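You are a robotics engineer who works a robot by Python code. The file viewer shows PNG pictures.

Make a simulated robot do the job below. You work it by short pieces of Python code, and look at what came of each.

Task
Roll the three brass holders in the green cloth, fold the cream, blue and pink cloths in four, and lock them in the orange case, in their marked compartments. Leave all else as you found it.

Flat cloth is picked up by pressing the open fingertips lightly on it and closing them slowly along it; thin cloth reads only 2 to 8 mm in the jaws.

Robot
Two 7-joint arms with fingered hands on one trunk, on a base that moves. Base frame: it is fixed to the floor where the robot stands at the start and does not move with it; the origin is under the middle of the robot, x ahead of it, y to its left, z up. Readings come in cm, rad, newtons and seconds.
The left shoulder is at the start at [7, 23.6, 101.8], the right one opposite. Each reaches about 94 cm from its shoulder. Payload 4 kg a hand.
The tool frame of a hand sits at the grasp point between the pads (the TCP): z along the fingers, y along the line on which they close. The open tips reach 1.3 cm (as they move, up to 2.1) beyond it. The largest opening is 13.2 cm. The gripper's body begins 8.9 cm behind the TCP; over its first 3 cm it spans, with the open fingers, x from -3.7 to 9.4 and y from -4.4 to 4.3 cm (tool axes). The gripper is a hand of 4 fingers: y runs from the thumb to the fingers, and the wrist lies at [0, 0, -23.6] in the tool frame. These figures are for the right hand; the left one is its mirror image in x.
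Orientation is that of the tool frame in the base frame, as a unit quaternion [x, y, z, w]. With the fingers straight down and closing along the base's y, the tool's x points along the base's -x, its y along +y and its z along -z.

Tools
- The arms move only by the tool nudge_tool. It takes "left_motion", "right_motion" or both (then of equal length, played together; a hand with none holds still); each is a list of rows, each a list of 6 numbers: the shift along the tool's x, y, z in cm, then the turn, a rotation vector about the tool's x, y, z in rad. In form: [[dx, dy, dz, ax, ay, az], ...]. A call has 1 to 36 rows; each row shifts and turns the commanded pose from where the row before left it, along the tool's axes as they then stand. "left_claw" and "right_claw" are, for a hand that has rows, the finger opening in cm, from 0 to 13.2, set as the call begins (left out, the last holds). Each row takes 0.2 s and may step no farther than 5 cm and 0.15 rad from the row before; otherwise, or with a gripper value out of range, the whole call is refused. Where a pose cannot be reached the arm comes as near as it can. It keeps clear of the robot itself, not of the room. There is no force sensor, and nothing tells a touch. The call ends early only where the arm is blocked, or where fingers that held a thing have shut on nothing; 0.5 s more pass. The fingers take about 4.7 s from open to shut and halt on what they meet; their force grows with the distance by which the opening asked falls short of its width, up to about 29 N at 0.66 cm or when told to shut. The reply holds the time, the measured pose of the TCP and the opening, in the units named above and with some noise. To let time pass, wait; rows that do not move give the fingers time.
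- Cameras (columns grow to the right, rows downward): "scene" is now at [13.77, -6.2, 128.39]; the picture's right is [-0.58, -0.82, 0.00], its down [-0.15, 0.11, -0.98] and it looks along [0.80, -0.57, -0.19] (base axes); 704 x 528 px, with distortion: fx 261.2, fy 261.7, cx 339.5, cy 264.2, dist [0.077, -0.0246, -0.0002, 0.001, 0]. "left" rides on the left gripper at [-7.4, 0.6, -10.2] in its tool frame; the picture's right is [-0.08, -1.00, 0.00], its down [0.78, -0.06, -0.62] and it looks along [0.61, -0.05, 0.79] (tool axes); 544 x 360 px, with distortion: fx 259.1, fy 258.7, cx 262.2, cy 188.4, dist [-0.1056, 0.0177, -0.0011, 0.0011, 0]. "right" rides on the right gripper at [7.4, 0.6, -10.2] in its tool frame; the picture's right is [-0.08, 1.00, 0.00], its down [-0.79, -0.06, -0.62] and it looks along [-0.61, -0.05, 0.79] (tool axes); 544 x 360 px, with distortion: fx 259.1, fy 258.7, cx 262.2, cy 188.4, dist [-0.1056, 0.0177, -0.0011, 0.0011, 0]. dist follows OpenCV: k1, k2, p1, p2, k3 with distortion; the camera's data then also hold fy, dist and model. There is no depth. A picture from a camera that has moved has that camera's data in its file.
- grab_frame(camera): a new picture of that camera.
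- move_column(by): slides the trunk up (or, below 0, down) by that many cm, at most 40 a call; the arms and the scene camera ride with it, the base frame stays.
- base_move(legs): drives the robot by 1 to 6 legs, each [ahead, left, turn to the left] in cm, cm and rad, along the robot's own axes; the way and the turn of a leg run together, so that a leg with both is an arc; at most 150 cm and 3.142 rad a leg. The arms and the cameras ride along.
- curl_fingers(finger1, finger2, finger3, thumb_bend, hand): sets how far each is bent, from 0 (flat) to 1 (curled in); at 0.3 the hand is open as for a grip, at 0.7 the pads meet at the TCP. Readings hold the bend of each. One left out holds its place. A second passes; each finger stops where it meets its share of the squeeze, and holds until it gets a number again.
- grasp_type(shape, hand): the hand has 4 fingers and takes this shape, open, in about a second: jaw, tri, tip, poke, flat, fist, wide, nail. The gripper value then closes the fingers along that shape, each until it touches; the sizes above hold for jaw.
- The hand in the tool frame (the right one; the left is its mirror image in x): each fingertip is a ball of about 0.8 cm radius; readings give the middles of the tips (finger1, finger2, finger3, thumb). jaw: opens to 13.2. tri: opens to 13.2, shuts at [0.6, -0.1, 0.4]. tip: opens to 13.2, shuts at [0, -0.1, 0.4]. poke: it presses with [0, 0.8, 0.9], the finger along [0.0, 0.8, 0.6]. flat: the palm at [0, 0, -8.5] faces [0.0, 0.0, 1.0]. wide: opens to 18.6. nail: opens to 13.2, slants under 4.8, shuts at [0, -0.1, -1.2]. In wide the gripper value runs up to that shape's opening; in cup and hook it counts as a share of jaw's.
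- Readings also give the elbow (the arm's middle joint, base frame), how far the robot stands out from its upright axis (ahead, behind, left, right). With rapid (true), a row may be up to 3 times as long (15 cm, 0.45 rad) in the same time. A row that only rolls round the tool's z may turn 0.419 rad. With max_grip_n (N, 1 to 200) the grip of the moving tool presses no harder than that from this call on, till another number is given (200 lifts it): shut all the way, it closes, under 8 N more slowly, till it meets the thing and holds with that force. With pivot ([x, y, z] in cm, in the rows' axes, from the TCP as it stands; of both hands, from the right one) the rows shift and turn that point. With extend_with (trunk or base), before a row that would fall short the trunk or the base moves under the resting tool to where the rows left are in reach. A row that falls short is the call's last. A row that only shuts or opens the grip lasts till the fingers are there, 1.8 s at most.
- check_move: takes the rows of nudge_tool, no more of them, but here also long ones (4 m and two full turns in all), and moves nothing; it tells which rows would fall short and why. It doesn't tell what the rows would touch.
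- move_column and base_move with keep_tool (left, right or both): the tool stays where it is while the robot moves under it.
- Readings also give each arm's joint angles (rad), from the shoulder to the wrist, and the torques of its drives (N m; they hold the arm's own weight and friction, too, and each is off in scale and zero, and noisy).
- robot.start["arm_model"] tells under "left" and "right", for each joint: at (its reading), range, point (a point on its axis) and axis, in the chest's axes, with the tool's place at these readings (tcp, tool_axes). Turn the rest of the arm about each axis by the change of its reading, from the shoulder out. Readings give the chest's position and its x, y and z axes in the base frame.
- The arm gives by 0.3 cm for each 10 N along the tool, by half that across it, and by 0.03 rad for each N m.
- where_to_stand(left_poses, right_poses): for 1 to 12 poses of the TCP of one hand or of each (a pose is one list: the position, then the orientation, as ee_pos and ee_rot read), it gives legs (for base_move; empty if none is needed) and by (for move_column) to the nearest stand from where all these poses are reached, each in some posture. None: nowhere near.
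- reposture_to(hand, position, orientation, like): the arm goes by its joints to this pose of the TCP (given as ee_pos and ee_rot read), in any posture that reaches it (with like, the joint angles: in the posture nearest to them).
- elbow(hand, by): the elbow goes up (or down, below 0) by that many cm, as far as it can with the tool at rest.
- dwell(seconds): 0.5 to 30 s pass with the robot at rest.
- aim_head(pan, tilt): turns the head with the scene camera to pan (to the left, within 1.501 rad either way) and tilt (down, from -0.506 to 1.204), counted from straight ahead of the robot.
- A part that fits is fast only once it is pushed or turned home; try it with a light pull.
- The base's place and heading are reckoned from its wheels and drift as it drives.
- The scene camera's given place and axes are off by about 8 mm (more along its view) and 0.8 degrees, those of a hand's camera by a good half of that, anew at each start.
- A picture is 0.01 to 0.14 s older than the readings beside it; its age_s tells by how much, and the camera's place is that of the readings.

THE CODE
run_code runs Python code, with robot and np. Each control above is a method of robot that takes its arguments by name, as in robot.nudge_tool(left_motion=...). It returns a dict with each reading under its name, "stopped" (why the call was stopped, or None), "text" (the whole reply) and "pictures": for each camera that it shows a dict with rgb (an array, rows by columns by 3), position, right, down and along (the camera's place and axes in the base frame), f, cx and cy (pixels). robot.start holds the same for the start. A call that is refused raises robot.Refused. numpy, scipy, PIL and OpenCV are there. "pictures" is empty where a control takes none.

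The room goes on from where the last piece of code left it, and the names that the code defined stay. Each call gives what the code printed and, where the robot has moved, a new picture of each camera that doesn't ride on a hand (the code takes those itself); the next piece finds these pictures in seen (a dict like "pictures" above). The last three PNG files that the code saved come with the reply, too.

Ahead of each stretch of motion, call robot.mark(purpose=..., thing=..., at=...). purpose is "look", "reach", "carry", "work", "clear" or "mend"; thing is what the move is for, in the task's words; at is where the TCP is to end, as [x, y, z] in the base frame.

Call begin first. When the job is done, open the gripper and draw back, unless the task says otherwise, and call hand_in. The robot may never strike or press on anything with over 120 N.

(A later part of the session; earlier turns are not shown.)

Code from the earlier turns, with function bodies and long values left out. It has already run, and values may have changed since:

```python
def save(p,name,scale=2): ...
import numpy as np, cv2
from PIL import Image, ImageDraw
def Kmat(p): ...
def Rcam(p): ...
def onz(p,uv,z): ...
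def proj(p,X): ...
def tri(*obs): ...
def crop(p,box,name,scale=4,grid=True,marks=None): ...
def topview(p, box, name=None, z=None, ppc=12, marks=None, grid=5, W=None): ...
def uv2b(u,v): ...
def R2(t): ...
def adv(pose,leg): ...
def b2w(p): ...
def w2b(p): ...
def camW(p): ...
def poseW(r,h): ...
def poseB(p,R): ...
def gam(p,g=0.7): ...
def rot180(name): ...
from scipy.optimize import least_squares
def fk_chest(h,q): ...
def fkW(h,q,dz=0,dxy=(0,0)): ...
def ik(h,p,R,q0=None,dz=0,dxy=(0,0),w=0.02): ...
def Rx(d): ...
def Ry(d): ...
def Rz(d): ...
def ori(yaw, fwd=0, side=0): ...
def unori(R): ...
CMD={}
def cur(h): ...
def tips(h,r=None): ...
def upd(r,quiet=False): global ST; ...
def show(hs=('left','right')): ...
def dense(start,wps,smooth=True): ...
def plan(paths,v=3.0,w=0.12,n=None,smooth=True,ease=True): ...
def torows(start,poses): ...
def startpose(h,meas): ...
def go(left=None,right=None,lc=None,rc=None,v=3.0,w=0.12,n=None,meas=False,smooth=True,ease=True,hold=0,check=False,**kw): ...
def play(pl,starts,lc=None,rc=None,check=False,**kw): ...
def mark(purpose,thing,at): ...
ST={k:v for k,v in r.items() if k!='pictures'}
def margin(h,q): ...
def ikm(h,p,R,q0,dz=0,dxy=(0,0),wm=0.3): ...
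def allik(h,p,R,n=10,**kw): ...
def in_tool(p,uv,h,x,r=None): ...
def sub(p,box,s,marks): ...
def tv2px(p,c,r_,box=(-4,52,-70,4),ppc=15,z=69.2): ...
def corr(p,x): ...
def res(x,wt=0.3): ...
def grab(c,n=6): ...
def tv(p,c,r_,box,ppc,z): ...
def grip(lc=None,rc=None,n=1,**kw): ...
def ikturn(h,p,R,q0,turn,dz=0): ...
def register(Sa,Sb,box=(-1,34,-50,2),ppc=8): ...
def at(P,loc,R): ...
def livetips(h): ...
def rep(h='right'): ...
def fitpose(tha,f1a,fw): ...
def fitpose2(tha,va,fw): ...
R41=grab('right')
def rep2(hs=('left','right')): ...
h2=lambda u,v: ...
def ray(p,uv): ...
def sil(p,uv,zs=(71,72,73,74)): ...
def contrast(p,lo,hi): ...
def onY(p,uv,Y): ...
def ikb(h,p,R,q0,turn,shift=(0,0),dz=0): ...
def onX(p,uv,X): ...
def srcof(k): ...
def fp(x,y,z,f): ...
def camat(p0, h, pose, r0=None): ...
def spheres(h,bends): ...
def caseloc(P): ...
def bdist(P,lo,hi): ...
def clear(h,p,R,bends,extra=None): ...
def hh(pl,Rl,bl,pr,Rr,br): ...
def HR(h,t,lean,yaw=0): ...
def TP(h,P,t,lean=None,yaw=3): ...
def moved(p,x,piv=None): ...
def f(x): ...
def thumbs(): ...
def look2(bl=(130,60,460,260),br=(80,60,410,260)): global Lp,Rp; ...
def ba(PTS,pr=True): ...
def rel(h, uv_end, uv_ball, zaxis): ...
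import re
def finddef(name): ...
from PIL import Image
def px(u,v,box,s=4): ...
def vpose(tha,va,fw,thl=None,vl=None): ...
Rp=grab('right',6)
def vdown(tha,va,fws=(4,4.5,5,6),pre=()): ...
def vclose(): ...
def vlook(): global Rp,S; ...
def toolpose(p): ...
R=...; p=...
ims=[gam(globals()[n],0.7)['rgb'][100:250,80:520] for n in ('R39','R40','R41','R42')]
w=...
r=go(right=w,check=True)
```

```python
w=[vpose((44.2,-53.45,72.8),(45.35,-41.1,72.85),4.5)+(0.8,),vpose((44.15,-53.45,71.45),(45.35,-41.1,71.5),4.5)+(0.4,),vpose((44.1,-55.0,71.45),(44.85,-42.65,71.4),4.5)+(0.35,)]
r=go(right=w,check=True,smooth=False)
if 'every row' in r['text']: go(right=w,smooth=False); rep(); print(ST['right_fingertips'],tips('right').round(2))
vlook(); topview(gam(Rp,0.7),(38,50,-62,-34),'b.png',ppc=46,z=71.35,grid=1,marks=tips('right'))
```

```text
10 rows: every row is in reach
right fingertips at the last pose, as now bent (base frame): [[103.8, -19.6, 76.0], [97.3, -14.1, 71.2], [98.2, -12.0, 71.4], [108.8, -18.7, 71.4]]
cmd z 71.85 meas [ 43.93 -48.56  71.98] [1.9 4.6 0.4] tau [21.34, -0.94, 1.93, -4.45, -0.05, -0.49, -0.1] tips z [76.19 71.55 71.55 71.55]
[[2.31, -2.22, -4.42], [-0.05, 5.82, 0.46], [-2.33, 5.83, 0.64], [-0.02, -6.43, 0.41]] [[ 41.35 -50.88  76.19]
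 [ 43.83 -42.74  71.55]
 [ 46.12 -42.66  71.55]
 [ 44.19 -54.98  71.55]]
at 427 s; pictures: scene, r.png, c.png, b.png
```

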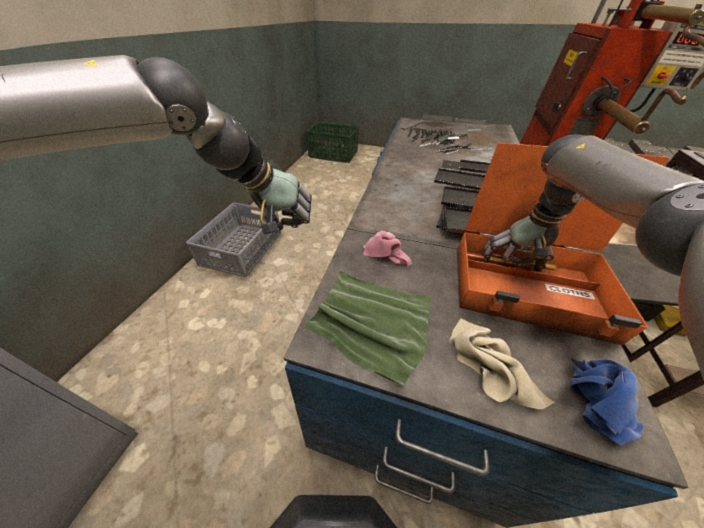

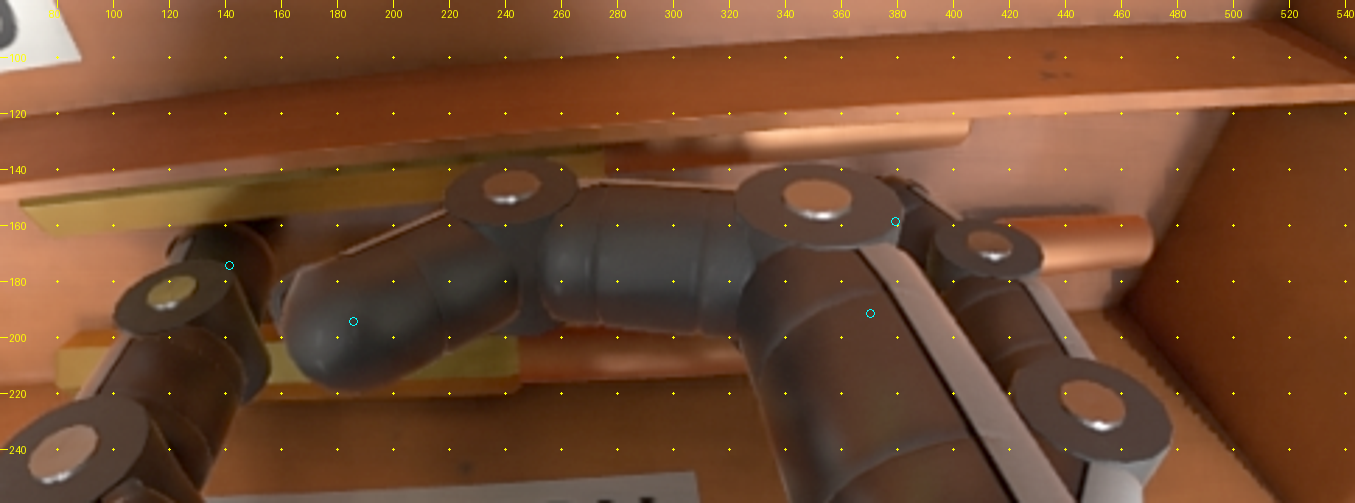

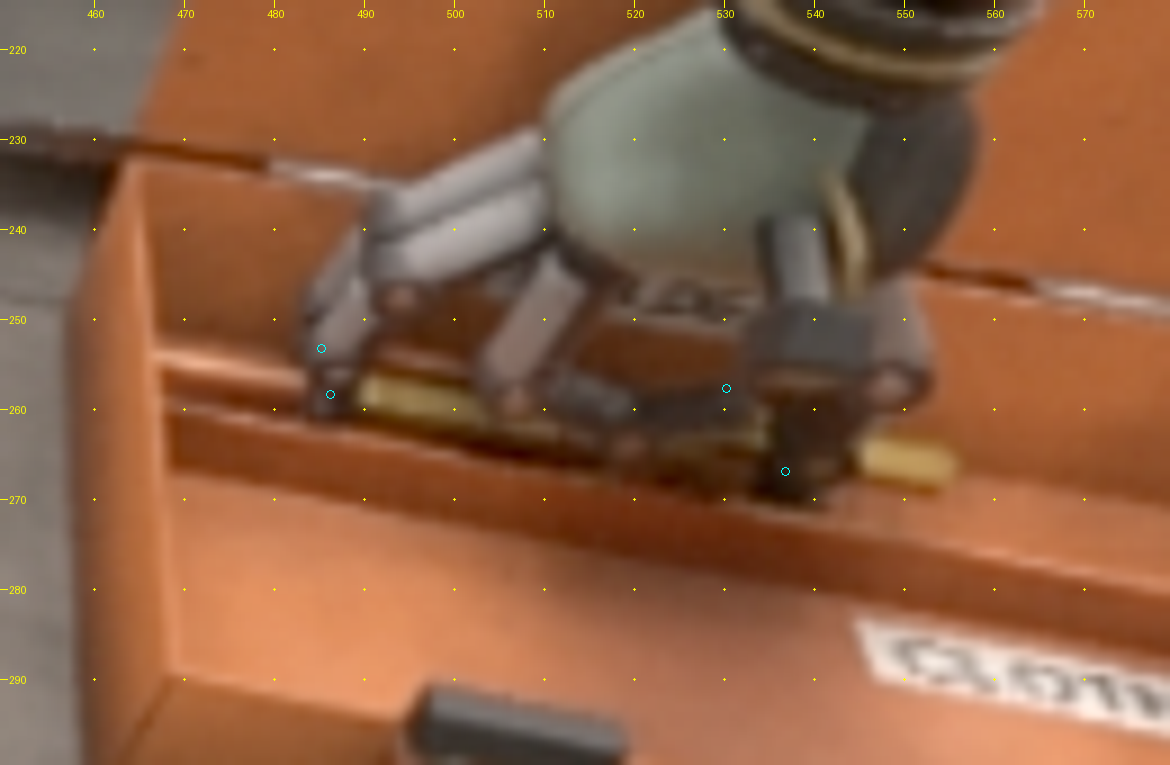

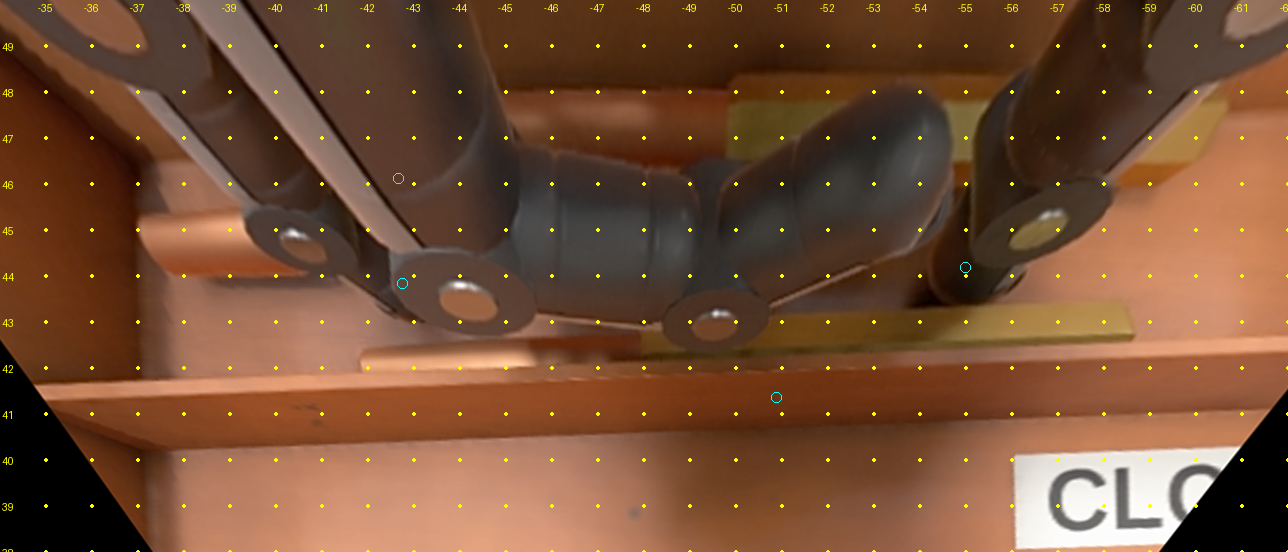

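```python
def rodline(p,us,v0=150,v1=195):
    I=p['rgb'].astype(float); out=[]
    for u in us:
        col=cv2.GaussianBlur(I,(0,0),0.7)[v0:v1,u-1:u+2].mean(1); g=np.linalg.norm(np.gradient(col,axis=0),axis=1); out.append(g.round(0))
    return np.array(out)
a=gam(R41,0.7)['rgb'][145:195,405:485]; b=gam(Rp,0.7)['rgb'][145:195,405:485]
im=Image.fromarray(np.vstack([a,b])).resize((80*12,100*12),Image.BICUBIC); d=ImageDraw.Draw(im)
for k in (0,1):
    for v in range(150,195,5):
        for u in range(410,485,10):
            X=(u-405+.5)*12;Y=(v-145+.5+50*k)*12; d.ellipse([X-1.5,Y-1.5,X+1.5,Y+1.5],fill=(255,255,0))
        d.text((2,(v-145+.5+50*k)*12-5),str(v),fill=(255,255,0))
for u in range(410,485,10): d.text(((u-405)*12,2),str(u),fill=(255,255,0))
im.save('a.png')
S=grab('scene',24); crop(contrast(S,10,200) if False else gam(S,0.55),(480,240,565,280),'c.png',15,marks=proj(S,[[45.2,-53,72.1],[44.2,-53,72.1],[46.9,-53,72.1]]))
```

```text
at 427 s; pictures: a.png, c.png
```

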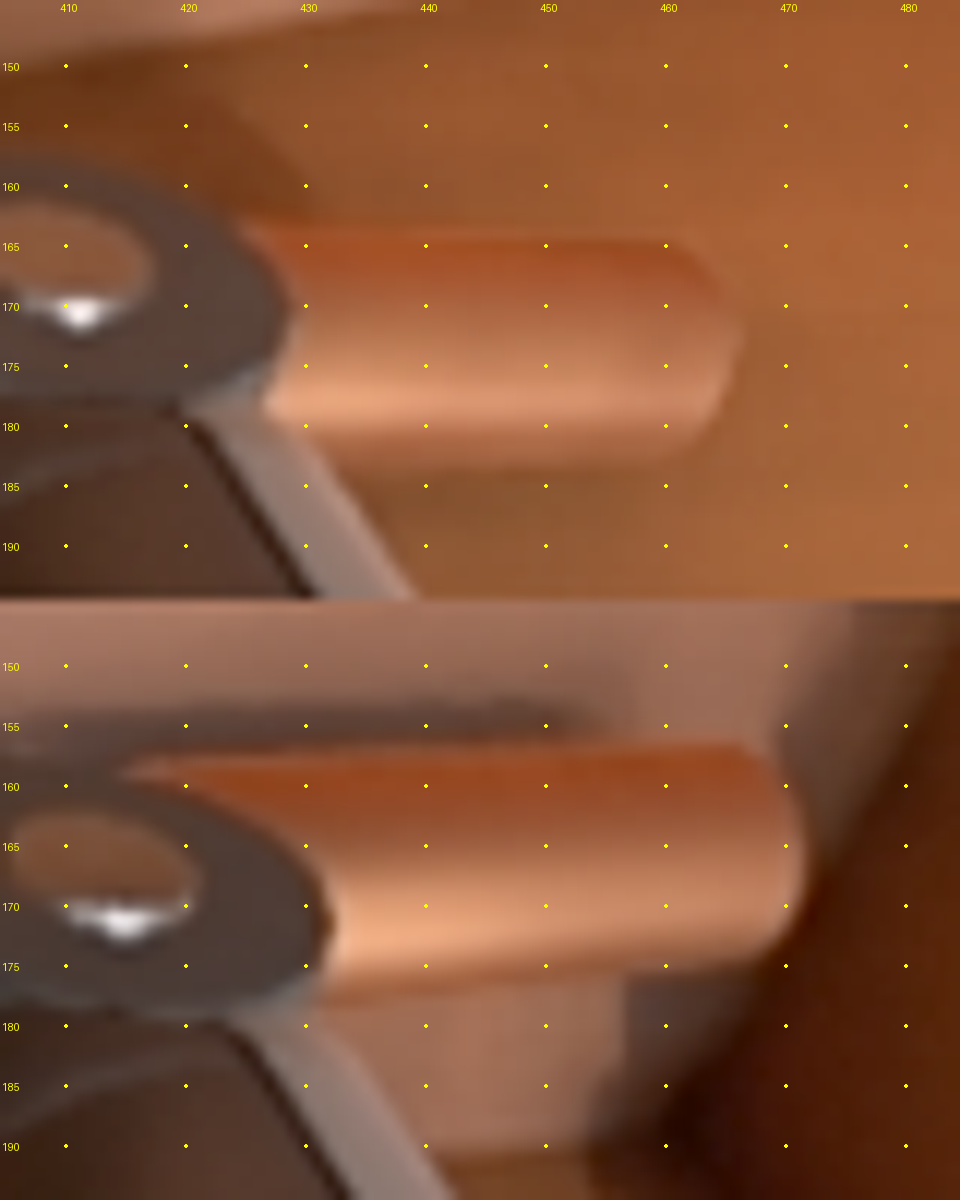

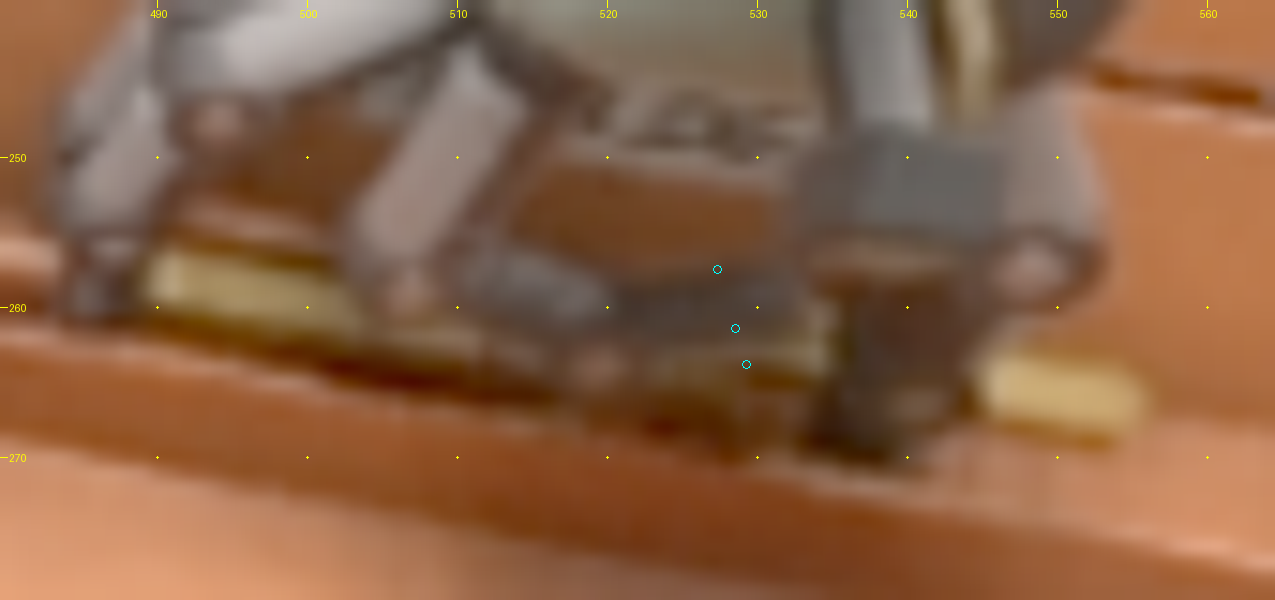

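```python
w=[vpose((44.95,-55.0,71.5),(44.95,-42.7,71.25),4.5)+(0.3,)]
r=go(right=w,check=True)
if 'every row' in r['text']:
    go(right=w,n=3,ease=False); rep(); print(tips('right').round(2))
    upd(robot.curl_fingers(finger2=0.455,finger3=0.455,thumb_bend=0.515,hand='right')); print(ST['right_fingertips'])
    upd(robot.dwell(seconds=1.5)); print(ST['right_fingertips'],ST['right_bend']); rep(); print(tips('right').round(2))
    T=np.array(ST['right_fingertips']); print('span',T[1:3,1]-T[3,1])
vlook()
```

```text
2 rows: every row is in reach
right fingertips at the last pose, as now bent (base frame): [[104.2, -19.1, 76.0], [97.5, -14.1, 71.1], [98.2, -11.8, 71.2], [109.2, -18.0, 71.5]]
cmd z 71.80 meas [ 44.34 -48.67  71.99] [ 5.1  4.8 -0.3] tau [21.71, -1.63, 2.84, -3.62, 0.23, -0.3, -0.08] tips z [76.23 71.41 71.53 71.66]
[[ 41.88 -51.06  76.23]
 [ 43.87 -42.8   71.41]
 [ 46.22 -42.65  71.53]
 [ 44.97 -55.07  71.66]]
[[2.31, -2.22, -4.42], [-0.02, 6.14, 0.53], [-2.27, 5.98, 0.44], [-0.01, -5.03, 0.57]]
[[2.31, -2.22, -4.42], [0.01, 6.39, 0.45], [-2.4, 6.17, 0.43], [0.02, -4.61, 0.34]] [1.0, 0.36, 0.38, 0.48]
cmd z 71.80 meas [ 44.38 -48.76  71.9 ] [ 5.   4.7 -0.5] tau [22.58, -2.65, 2.78, -3.37, 0.16, 0.15, -0.12] tips z [76.15 71.34 71.56 71.64]
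[[ 41.92 -51.13  76.15]
 [ 43.85 -42.4   71.34]
 [ 46.26 -42.4   71.56]
 [ 44.79 -53.35  71.64]]
span [11.   10.78]
at 430 s; pictures: scene, r.png, c.png
```

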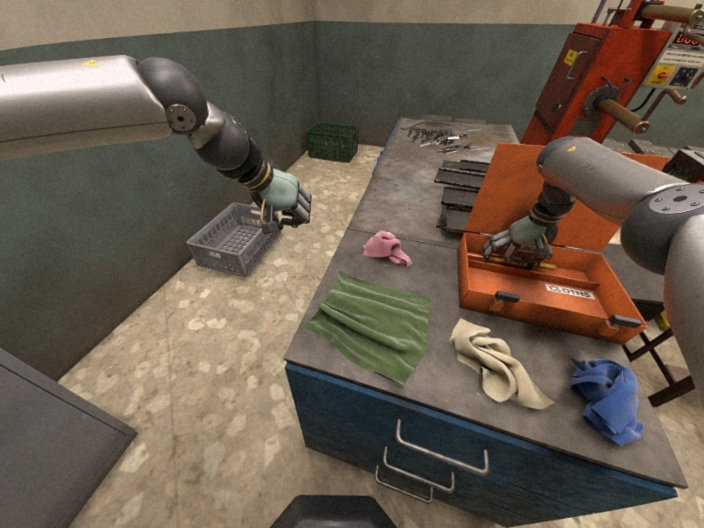

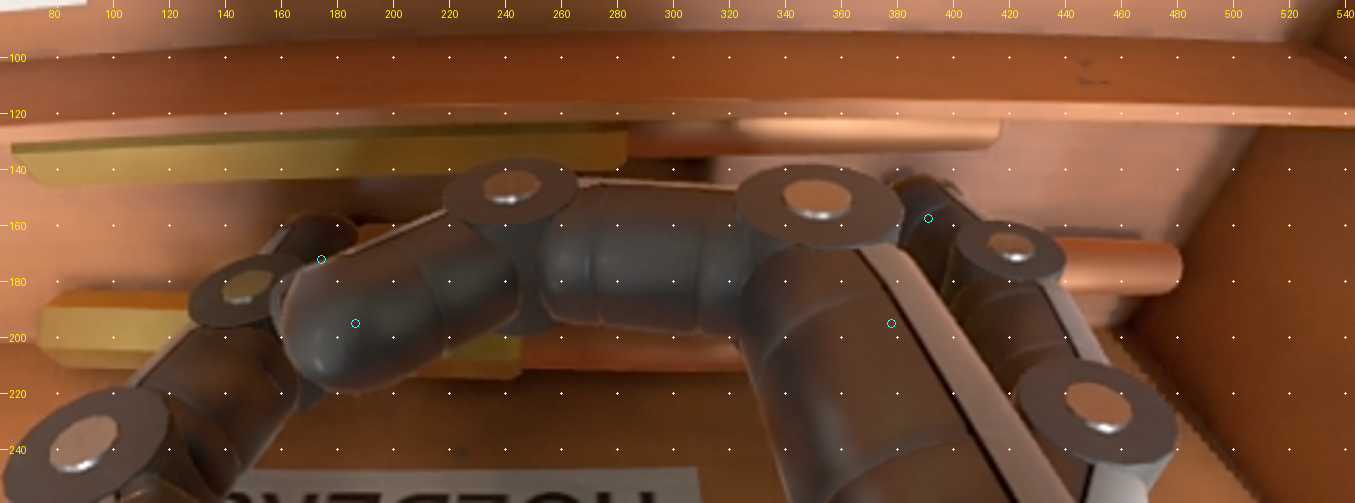

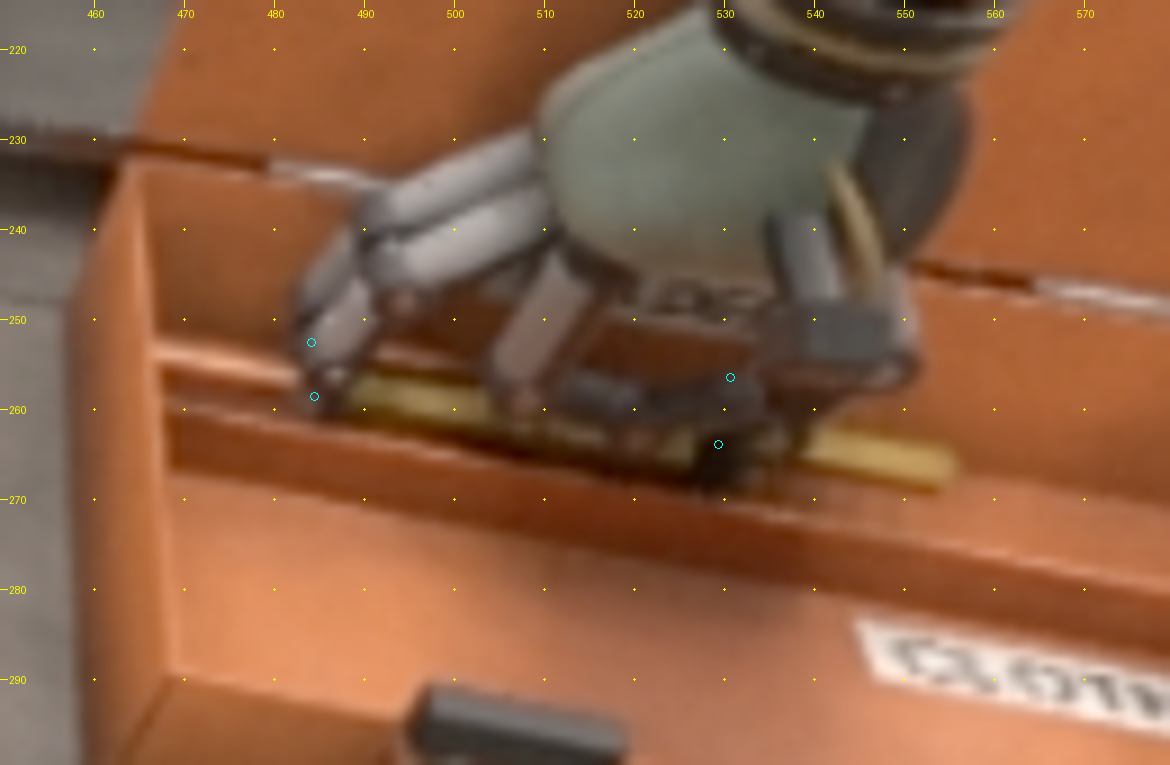

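```python
p,R=CMD['right']; mark('carry','middle brass holder',p+[0,-0.5,3])
go(right=[(p+[0,-0.2,0.9],R,0.25),(p+[-0.2,-0.6,2.8],R,0.5)]); rep(); print(ST['right_fingertips'],ST['right_bend'])
T=np.array(ST['right_fingertips']); print('span',T[1:3,1]-T[3,1]); vlook()
```

```text
cmd z 74.60 meas [ 44.14 -49.3   74.54] [ 5.1  4.7 -0.9] tau [24.58, -2.09, 2.64, -4.76, 0.13, -0.01, -0.09] tips z [78.81 73.95 74.16 74.24]
[[2.31, -2.22, -4.42], [0.01, 6.39, 0.45], [-2.4, 6.17, 0.43], [0.04, -4.55, 0.4]] [1.0, 0.36, 0.37, 0.48]
span [10.94 10.72]
at 432 s; pictures: scene, r.png, c.png
```

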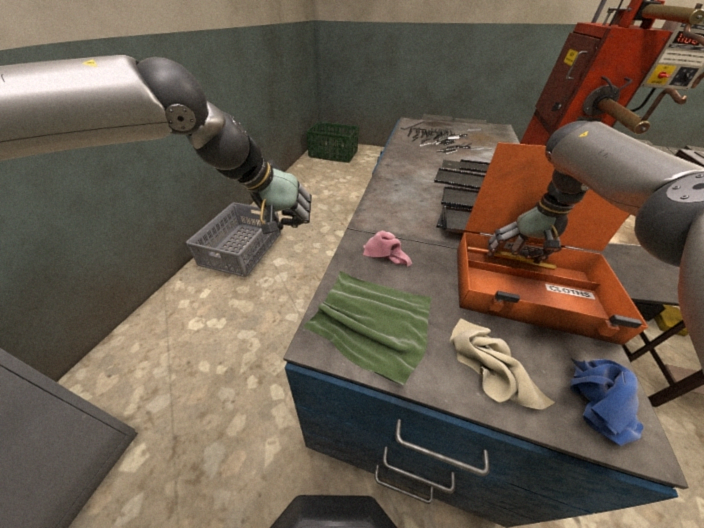

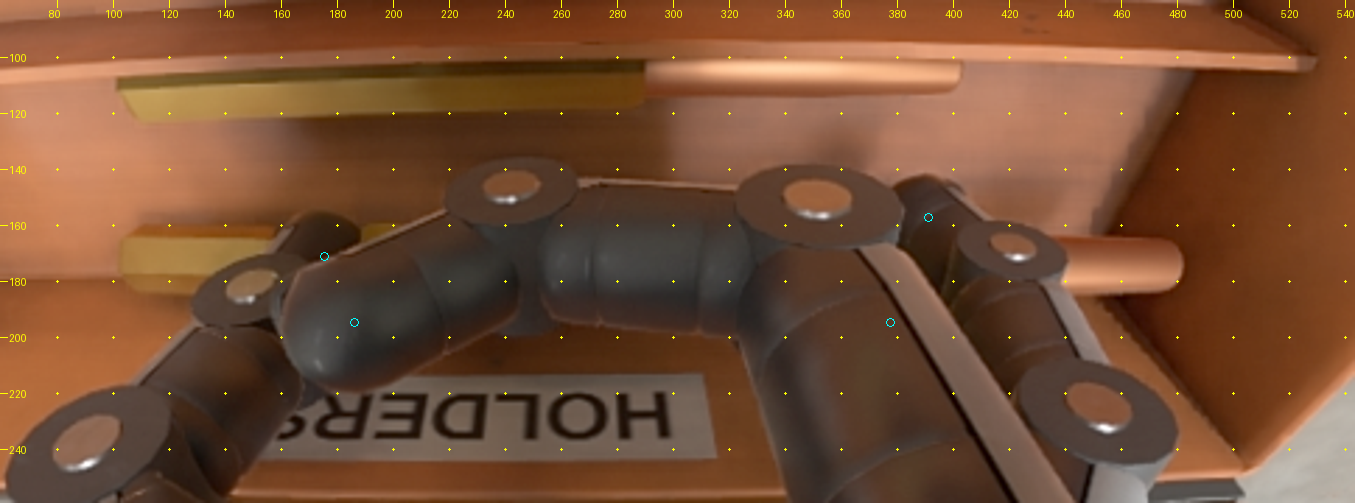

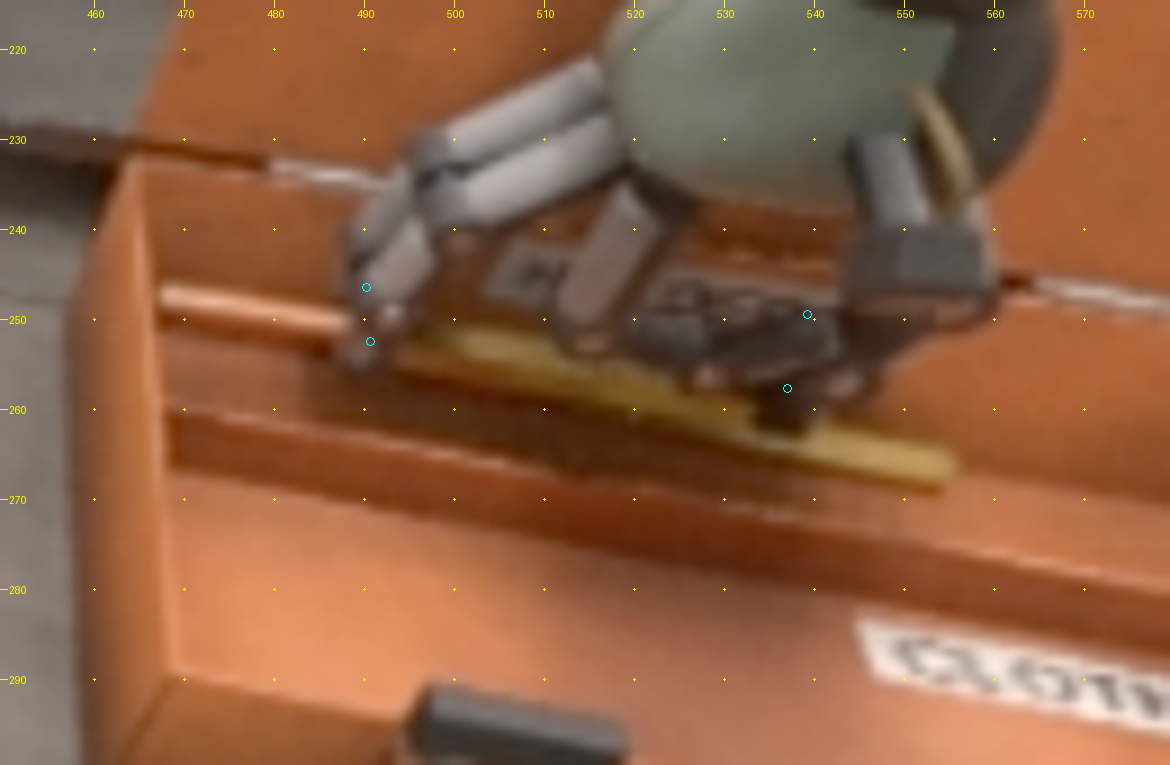

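```python
S=grab('scene',16); topview(gam(S,0.75),(-2,34,-36,2),'a.png',ppc=28,z=70.2,grid=2)
Lp=grab('left',6); save(gam(Lp),'l.png') if False else None
crop(gam(Lp),(0,0,544,360),'l.png',2)
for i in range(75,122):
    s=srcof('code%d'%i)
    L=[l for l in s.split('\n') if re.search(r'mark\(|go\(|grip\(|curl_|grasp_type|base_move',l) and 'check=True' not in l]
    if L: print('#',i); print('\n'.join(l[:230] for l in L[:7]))
```

```text
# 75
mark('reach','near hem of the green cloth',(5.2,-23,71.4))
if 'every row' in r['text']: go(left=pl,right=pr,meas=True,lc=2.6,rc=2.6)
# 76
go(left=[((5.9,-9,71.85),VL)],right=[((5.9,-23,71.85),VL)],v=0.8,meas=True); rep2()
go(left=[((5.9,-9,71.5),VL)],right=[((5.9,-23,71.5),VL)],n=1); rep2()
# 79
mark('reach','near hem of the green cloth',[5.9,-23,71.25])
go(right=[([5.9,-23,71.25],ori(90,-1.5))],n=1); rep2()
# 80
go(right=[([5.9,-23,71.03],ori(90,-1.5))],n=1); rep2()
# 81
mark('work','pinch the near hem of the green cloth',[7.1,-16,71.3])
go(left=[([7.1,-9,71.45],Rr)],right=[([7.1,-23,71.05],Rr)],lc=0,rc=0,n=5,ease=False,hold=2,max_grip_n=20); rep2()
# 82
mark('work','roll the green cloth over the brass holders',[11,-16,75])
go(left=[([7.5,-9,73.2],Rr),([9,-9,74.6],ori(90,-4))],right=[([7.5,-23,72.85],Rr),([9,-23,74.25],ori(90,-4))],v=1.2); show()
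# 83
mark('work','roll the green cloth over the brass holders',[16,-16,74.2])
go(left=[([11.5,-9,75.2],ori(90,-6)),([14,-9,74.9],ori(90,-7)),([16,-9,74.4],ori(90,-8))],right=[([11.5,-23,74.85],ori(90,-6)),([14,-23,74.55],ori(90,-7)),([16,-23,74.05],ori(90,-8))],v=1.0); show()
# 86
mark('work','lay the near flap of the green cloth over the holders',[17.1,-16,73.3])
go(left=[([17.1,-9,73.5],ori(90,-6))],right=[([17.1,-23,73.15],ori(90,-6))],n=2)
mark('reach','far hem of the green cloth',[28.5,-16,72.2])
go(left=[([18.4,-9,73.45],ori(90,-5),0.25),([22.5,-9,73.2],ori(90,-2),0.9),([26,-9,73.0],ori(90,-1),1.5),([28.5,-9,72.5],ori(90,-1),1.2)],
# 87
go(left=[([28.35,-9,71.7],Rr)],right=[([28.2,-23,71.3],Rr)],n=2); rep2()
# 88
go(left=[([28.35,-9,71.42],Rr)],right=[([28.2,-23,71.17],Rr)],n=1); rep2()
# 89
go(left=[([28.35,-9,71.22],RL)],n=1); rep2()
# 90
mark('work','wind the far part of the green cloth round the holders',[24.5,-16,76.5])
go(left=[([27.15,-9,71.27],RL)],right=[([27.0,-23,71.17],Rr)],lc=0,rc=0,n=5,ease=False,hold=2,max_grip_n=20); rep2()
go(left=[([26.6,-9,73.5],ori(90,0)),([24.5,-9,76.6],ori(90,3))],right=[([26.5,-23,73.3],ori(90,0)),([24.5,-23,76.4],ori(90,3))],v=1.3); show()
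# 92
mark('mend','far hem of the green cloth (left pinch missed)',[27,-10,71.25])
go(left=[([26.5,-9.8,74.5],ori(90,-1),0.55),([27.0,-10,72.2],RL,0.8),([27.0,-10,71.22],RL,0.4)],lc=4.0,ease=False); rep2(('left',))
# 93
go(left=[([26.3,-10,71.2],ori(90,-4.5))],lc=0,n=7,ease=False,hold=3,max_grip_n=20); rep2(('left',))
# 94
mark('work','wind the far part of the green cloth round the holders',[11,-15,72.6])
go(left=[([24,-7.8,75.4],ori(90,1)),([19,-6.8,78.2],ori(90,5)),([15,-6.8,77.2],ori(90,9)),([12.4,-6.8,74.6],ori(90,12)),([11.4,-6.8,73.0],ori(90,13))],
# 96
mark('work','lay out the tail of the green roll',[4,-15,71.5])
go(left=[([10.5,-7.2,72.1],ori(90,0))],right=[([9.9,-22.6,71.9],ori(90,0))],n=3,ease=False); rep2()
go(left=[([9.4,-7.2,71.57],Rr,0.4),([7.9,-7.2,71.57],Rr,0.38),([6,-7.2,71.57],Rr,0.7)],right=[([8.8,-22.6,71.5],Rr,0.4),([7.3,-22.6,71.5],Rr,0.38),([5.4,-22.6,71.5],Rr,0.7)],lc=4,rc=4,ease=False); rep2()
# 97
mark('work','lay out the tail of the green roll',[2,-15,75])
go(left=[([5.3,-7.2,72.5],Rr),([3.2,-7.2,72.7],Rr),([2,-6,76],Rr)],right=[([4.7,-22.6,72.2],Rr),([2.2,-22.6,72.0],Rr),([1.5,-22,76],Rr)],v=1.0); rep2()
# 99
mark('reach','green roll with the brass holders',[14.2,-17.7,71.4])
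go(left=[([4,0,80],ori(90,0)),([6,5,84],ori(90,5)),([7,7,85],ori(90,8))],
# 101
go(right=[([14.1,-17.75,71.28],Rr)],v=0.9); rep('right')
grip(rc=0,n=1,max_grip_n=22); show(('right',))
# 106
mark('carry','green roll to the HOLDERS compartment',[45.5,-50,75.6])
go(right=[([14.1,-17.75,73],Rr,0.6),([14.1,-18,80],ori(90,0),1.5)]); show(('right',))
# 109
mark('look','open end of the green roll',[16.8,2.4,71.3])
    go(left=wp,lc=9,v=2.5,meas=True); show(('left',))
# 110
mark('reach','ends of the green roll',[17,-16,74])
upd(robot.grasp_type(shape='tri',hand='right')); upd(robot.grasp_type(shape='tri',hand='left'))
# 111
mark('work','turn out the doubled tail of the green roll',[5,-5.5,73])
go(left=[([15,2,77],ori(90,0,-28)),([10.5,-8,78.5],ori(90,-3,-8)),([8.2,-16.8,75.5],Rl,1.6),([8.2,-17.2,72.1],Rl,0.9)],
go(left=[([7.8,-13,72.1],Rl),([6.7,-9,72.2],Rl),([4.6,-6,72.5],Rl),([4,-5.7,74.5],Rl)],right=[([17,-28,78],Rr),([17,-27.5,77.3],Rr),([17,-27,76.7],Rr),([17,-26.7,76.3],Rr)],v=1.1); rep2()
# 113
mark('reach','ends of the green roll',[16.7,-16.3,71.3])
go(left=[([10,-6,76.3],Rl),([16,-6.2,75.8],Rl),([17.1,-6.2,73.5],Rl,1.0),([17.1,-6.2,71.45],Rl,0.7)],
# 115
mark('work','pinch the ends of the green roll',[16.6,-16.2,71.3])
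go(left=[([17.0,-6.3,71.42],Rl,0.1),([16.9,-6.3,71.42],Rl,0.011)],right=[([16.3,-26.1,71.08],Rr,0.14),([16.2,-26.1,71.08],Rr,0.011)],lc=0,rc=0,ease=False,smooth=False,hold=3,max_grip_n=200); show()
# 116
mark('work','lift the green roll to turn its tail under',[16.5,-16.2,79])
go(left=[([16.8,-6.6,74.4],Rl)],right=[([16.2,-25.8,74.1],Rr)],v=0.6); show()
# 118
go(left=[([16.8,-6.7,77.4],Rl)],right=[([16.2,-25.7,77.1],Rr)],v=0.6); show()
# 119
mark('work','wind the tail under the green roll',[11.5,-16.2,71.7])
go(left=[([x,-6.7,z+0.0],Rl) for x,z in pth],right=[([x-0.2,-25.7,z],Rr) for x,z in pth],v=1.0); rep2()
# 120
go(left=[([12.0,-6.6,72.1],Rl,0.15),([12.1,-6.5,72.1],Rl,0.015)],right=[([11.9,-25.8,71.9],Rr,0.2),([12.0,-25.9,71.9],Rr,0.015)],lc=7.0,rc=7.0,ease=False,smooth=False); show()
at 432 s; pictures: a.png, l.png
```

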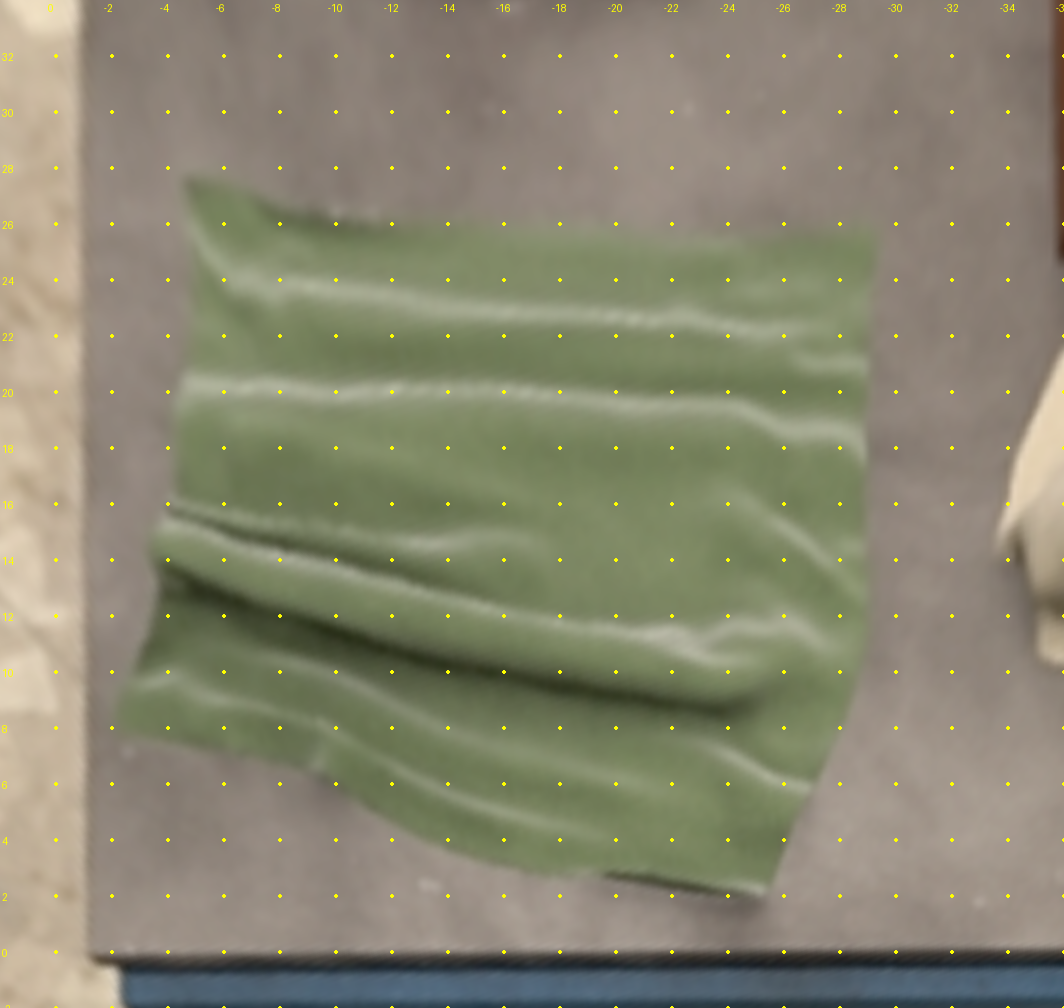

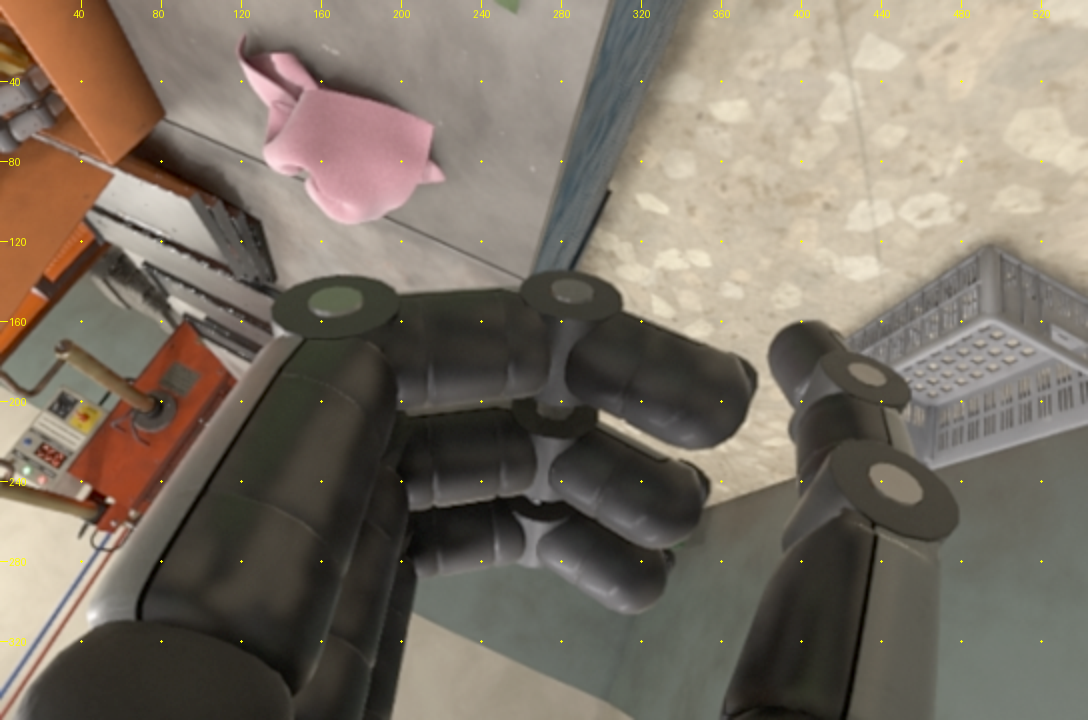

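```python
def holdloc():
    T=np.array(ST['right_fingertips']); V=(T[1]+T[2])/2; d=V-T[3]; d/=np.linalg.norm(d); return T[3]+d*(0.75+7.82)+[0,0,0.05], d
def placepose(c,ang=2.0,fw=4):
    rc,d=holdloc()
    def f(x):
        e=ori(x[0],fw,x[1])@d; return [e[0]-np.sin(np.radians(ang)),e[2]]
    x=least_squares(f,[4,0]).x; R=ori(x[0],fw,x[1]); return at(c,rc,R),R
pP,RP=placepose((18.8,-16.7,71.0)); print(pP,unori(RP))
p,R=CMD['right']
path=[((42.8,-49.8,79.5),ori(5,6,-0.5),1.6),((34,-42,81.5),ori(5,6,0)),((21.5,-25.5,78.5),RP),(pP+[0,0,1.8],RP,1.6),(pP+[0,0,0.3],RP,0.5)]
r=go(right=path,v=2.6,check=True)
if 'every row' in r['text']:
    mark('carry','middle brass holder onto the green cloth',pP)
    go(right=path,v=2.6); rep(); print(ST['right_fingertips'])
    Rp=grab('right',6); crop(gam(Rp,0.8),(0,40,544,300),'r.png',2.4,marks=proj(Rp,tips('right')))
```

```text
[ 18.15 -20.73  71.43] [4.5 4.  0.1]
25 rows: every row is in reach
right fingertips at the last pose, as now bent (base frame): [[68.1, -31.8, 75.8], [60.8, -26.5, 71.2], [61.8, -24.4, 71.3], [71.1, -30.1, 71.2]]
cmd z 71.73 meas [ 18.15 -20.75  71.62] [4.5 4.2 0.1] tau [19.81, -0.38, 8.2, -2.16, 0.11, 0.0, -0.11] tips z [75.86 71.15 71.35 71.23]
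[[2.31, -2.22, -4.42], [0.01, 6.39, 0.45], [-2.4, 6.17, 0.43], [0.04, -4.55, 0.4]]
at 438 s; pictures: scene, r.png
```

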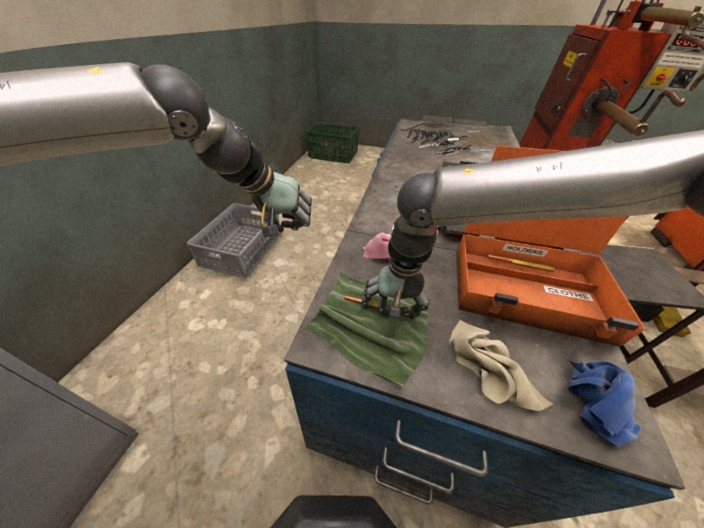

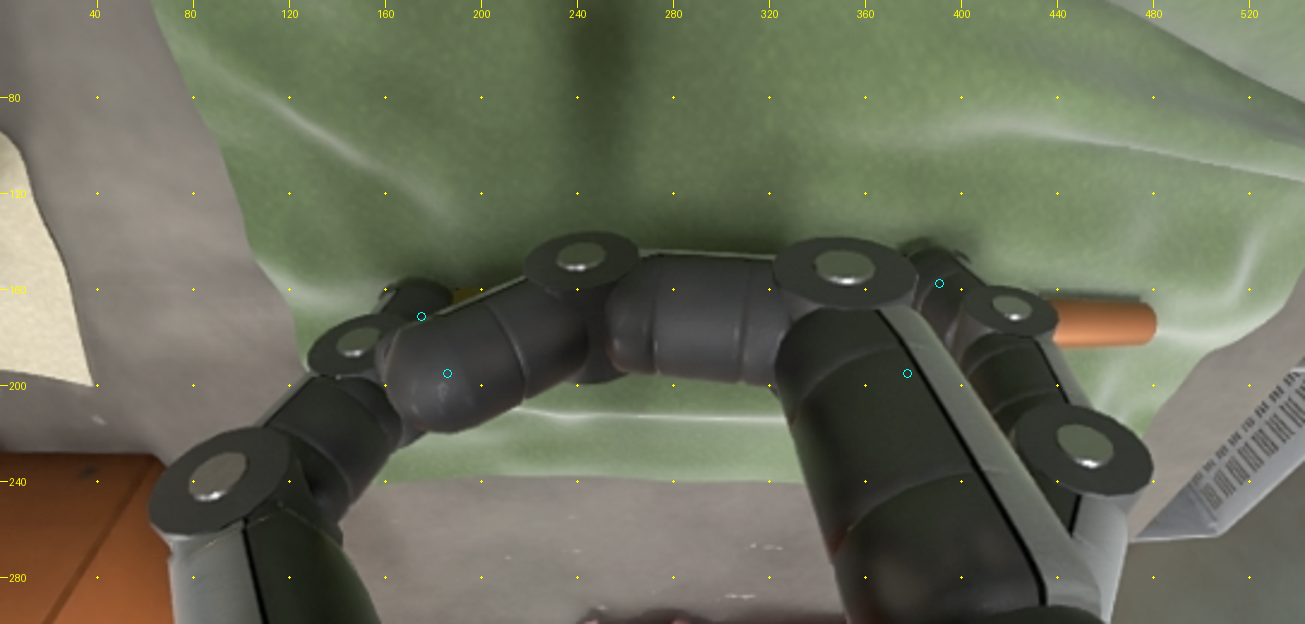

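```python
p,R=CMD['right']; go(right=[(p+[0,0,-0.3],R)],n=1); rep()
mark('clear','middle brass holder',p+[0,0,3])
upd(robot.curl_fingers(finger2=0.2,finger3=0.3,thumb_bend=0.38,hand='right')); print(ST['right_fingertips'])
p,R=CMD['right']; go(right=[(p+[0.1,0.1,0.5],R,0.25),(p+[0.3,0.1,2.5],R,0.8)],ease=False); rep()
Rp=grab('right',6); crop(gam(Rp,0.8),(0,40,544,300),'r.png',2.4,marks=proj(Rp,tips('right')))
```

```text
cmd z 71.43 meas [ 18.15 -20.75  71.28] [4.5 4.2 0.1] tau [20.21, -1.16, 8.09, -2.14, 0.2, -0.13, -0.07] tips z [75.52 70.81 71.01 70.89]
[[2.31, -2.22, -4.42], [-0.07, 7.92, 0.23], [-2.3, 6.82, 0.62], [0.04, -6.43, 0.36]]
cmd z 73.93 meas [ 18.4  -20.63  73.85] [4.6 4.1 0.2] tau [19.62, -0.94, 7.97, -2.76, -0.04, 0.03, -0.19] tips z [78.1  73.82 73.5  73.5 ]
at 441 s; pictures: scene, r.png
```

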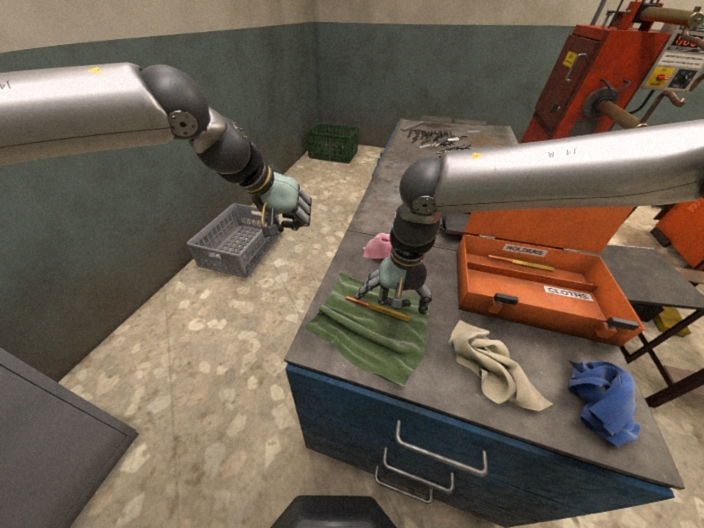

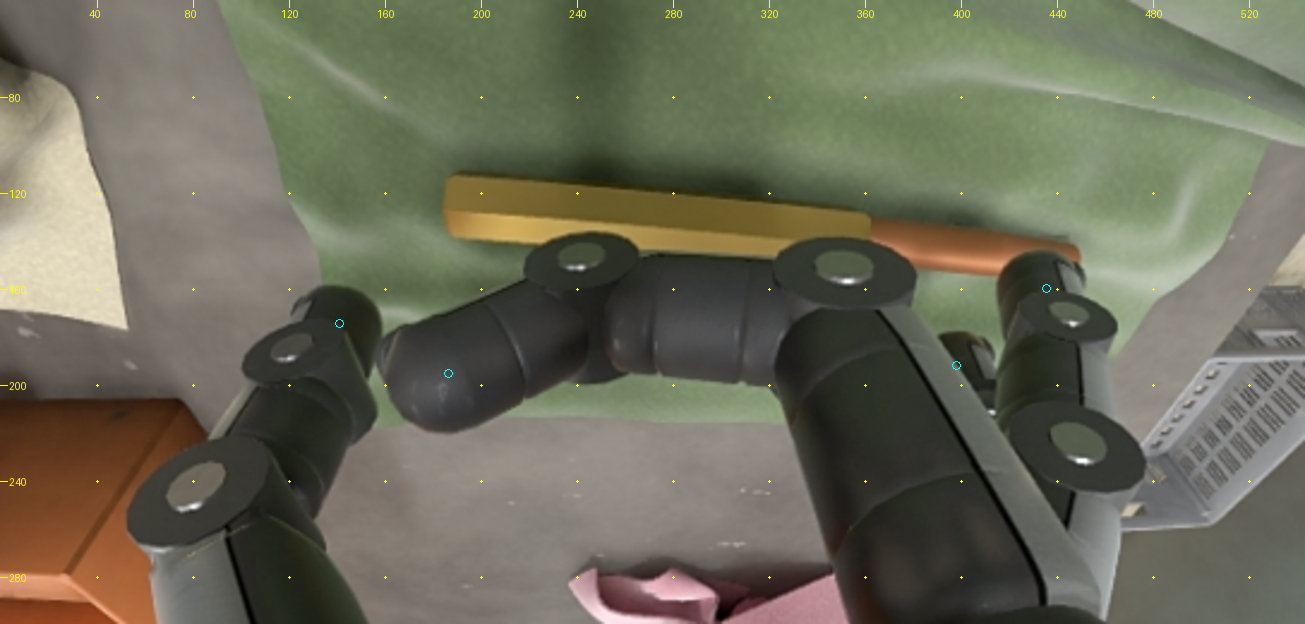

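```python
upd(robot.curl_fingers(finger2=0.39,finger3=0.39,thumb_bend=0.38,hand='right')); print(ST['right_fingertips'])
THL=np.array([0.0,-6.4,0.4]); VL=np.array([-1.15,5.95,0.55])
RT=ori(11,5,8); tp=lambda P,R=None: (at(P,THL,RT if R is None else R),RT if R is None else R)
path=[((21,-25,80),ori(6,5,2)),((35,-42,82),ori(9,5,5)),tp((42.25,-52.5,76.5))+(2.0,),tp((42.3,-52.5,73.6))+(1.0,)]
r=go(right=path+[tp((42.3,-52.5,72.85)),tp((45.7,-52.5,72.85))],v=3.2,check=True)
print(clear('right',*tp((45.7,-52.5,72.85)),[1,.39,.39,.38]))
if 'every row' in r['text']:
    mark('reach','near brass holder',tp((42.3,-52.5,72.85))[0])
    go(right=path,v=3.2); rep(); vlook(); topview(gam(Rp,0.7),(38,50,-62,-34),'b.png',ppc=46,z=72.15,grid=1,marks=tips('right'))
```

```text
[[2.31, -2.22, -4.42], [0.06, 7.1, 0.37], [-2.22, 6.31, 0.61], [0.04, -6.43, 0.36]]
19 rows: every row is in reach
right fingertips at the last pose, as now bent (base frame): [[102.9, -18.2, 77.8], [94.0, -13.3, 74.3], [95.3, -11.2, 74.4], [107.1, -16.2, 72.8]]
{'div': (2.3, 'f2.2'), 'back': (0.6, 'f3.2'), 'lw': (3.8, 'f3.1'), 'rw': (12.4, 'f4.1'), 'front': (10.3, 'cam'), 'lid': (0.9, 'block')}
cmd z 74.76 meas [ 41.08 -46.43  74.66] [10.8  5.2  7.8] tau [22.54, -3.56, 6.12, -3.23, 0.32, 0.09, -0.06] tips z [78.5  74.79 74.98 73.56]
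at 447 s; pictures: scene, r.png, c.png, b.png
```

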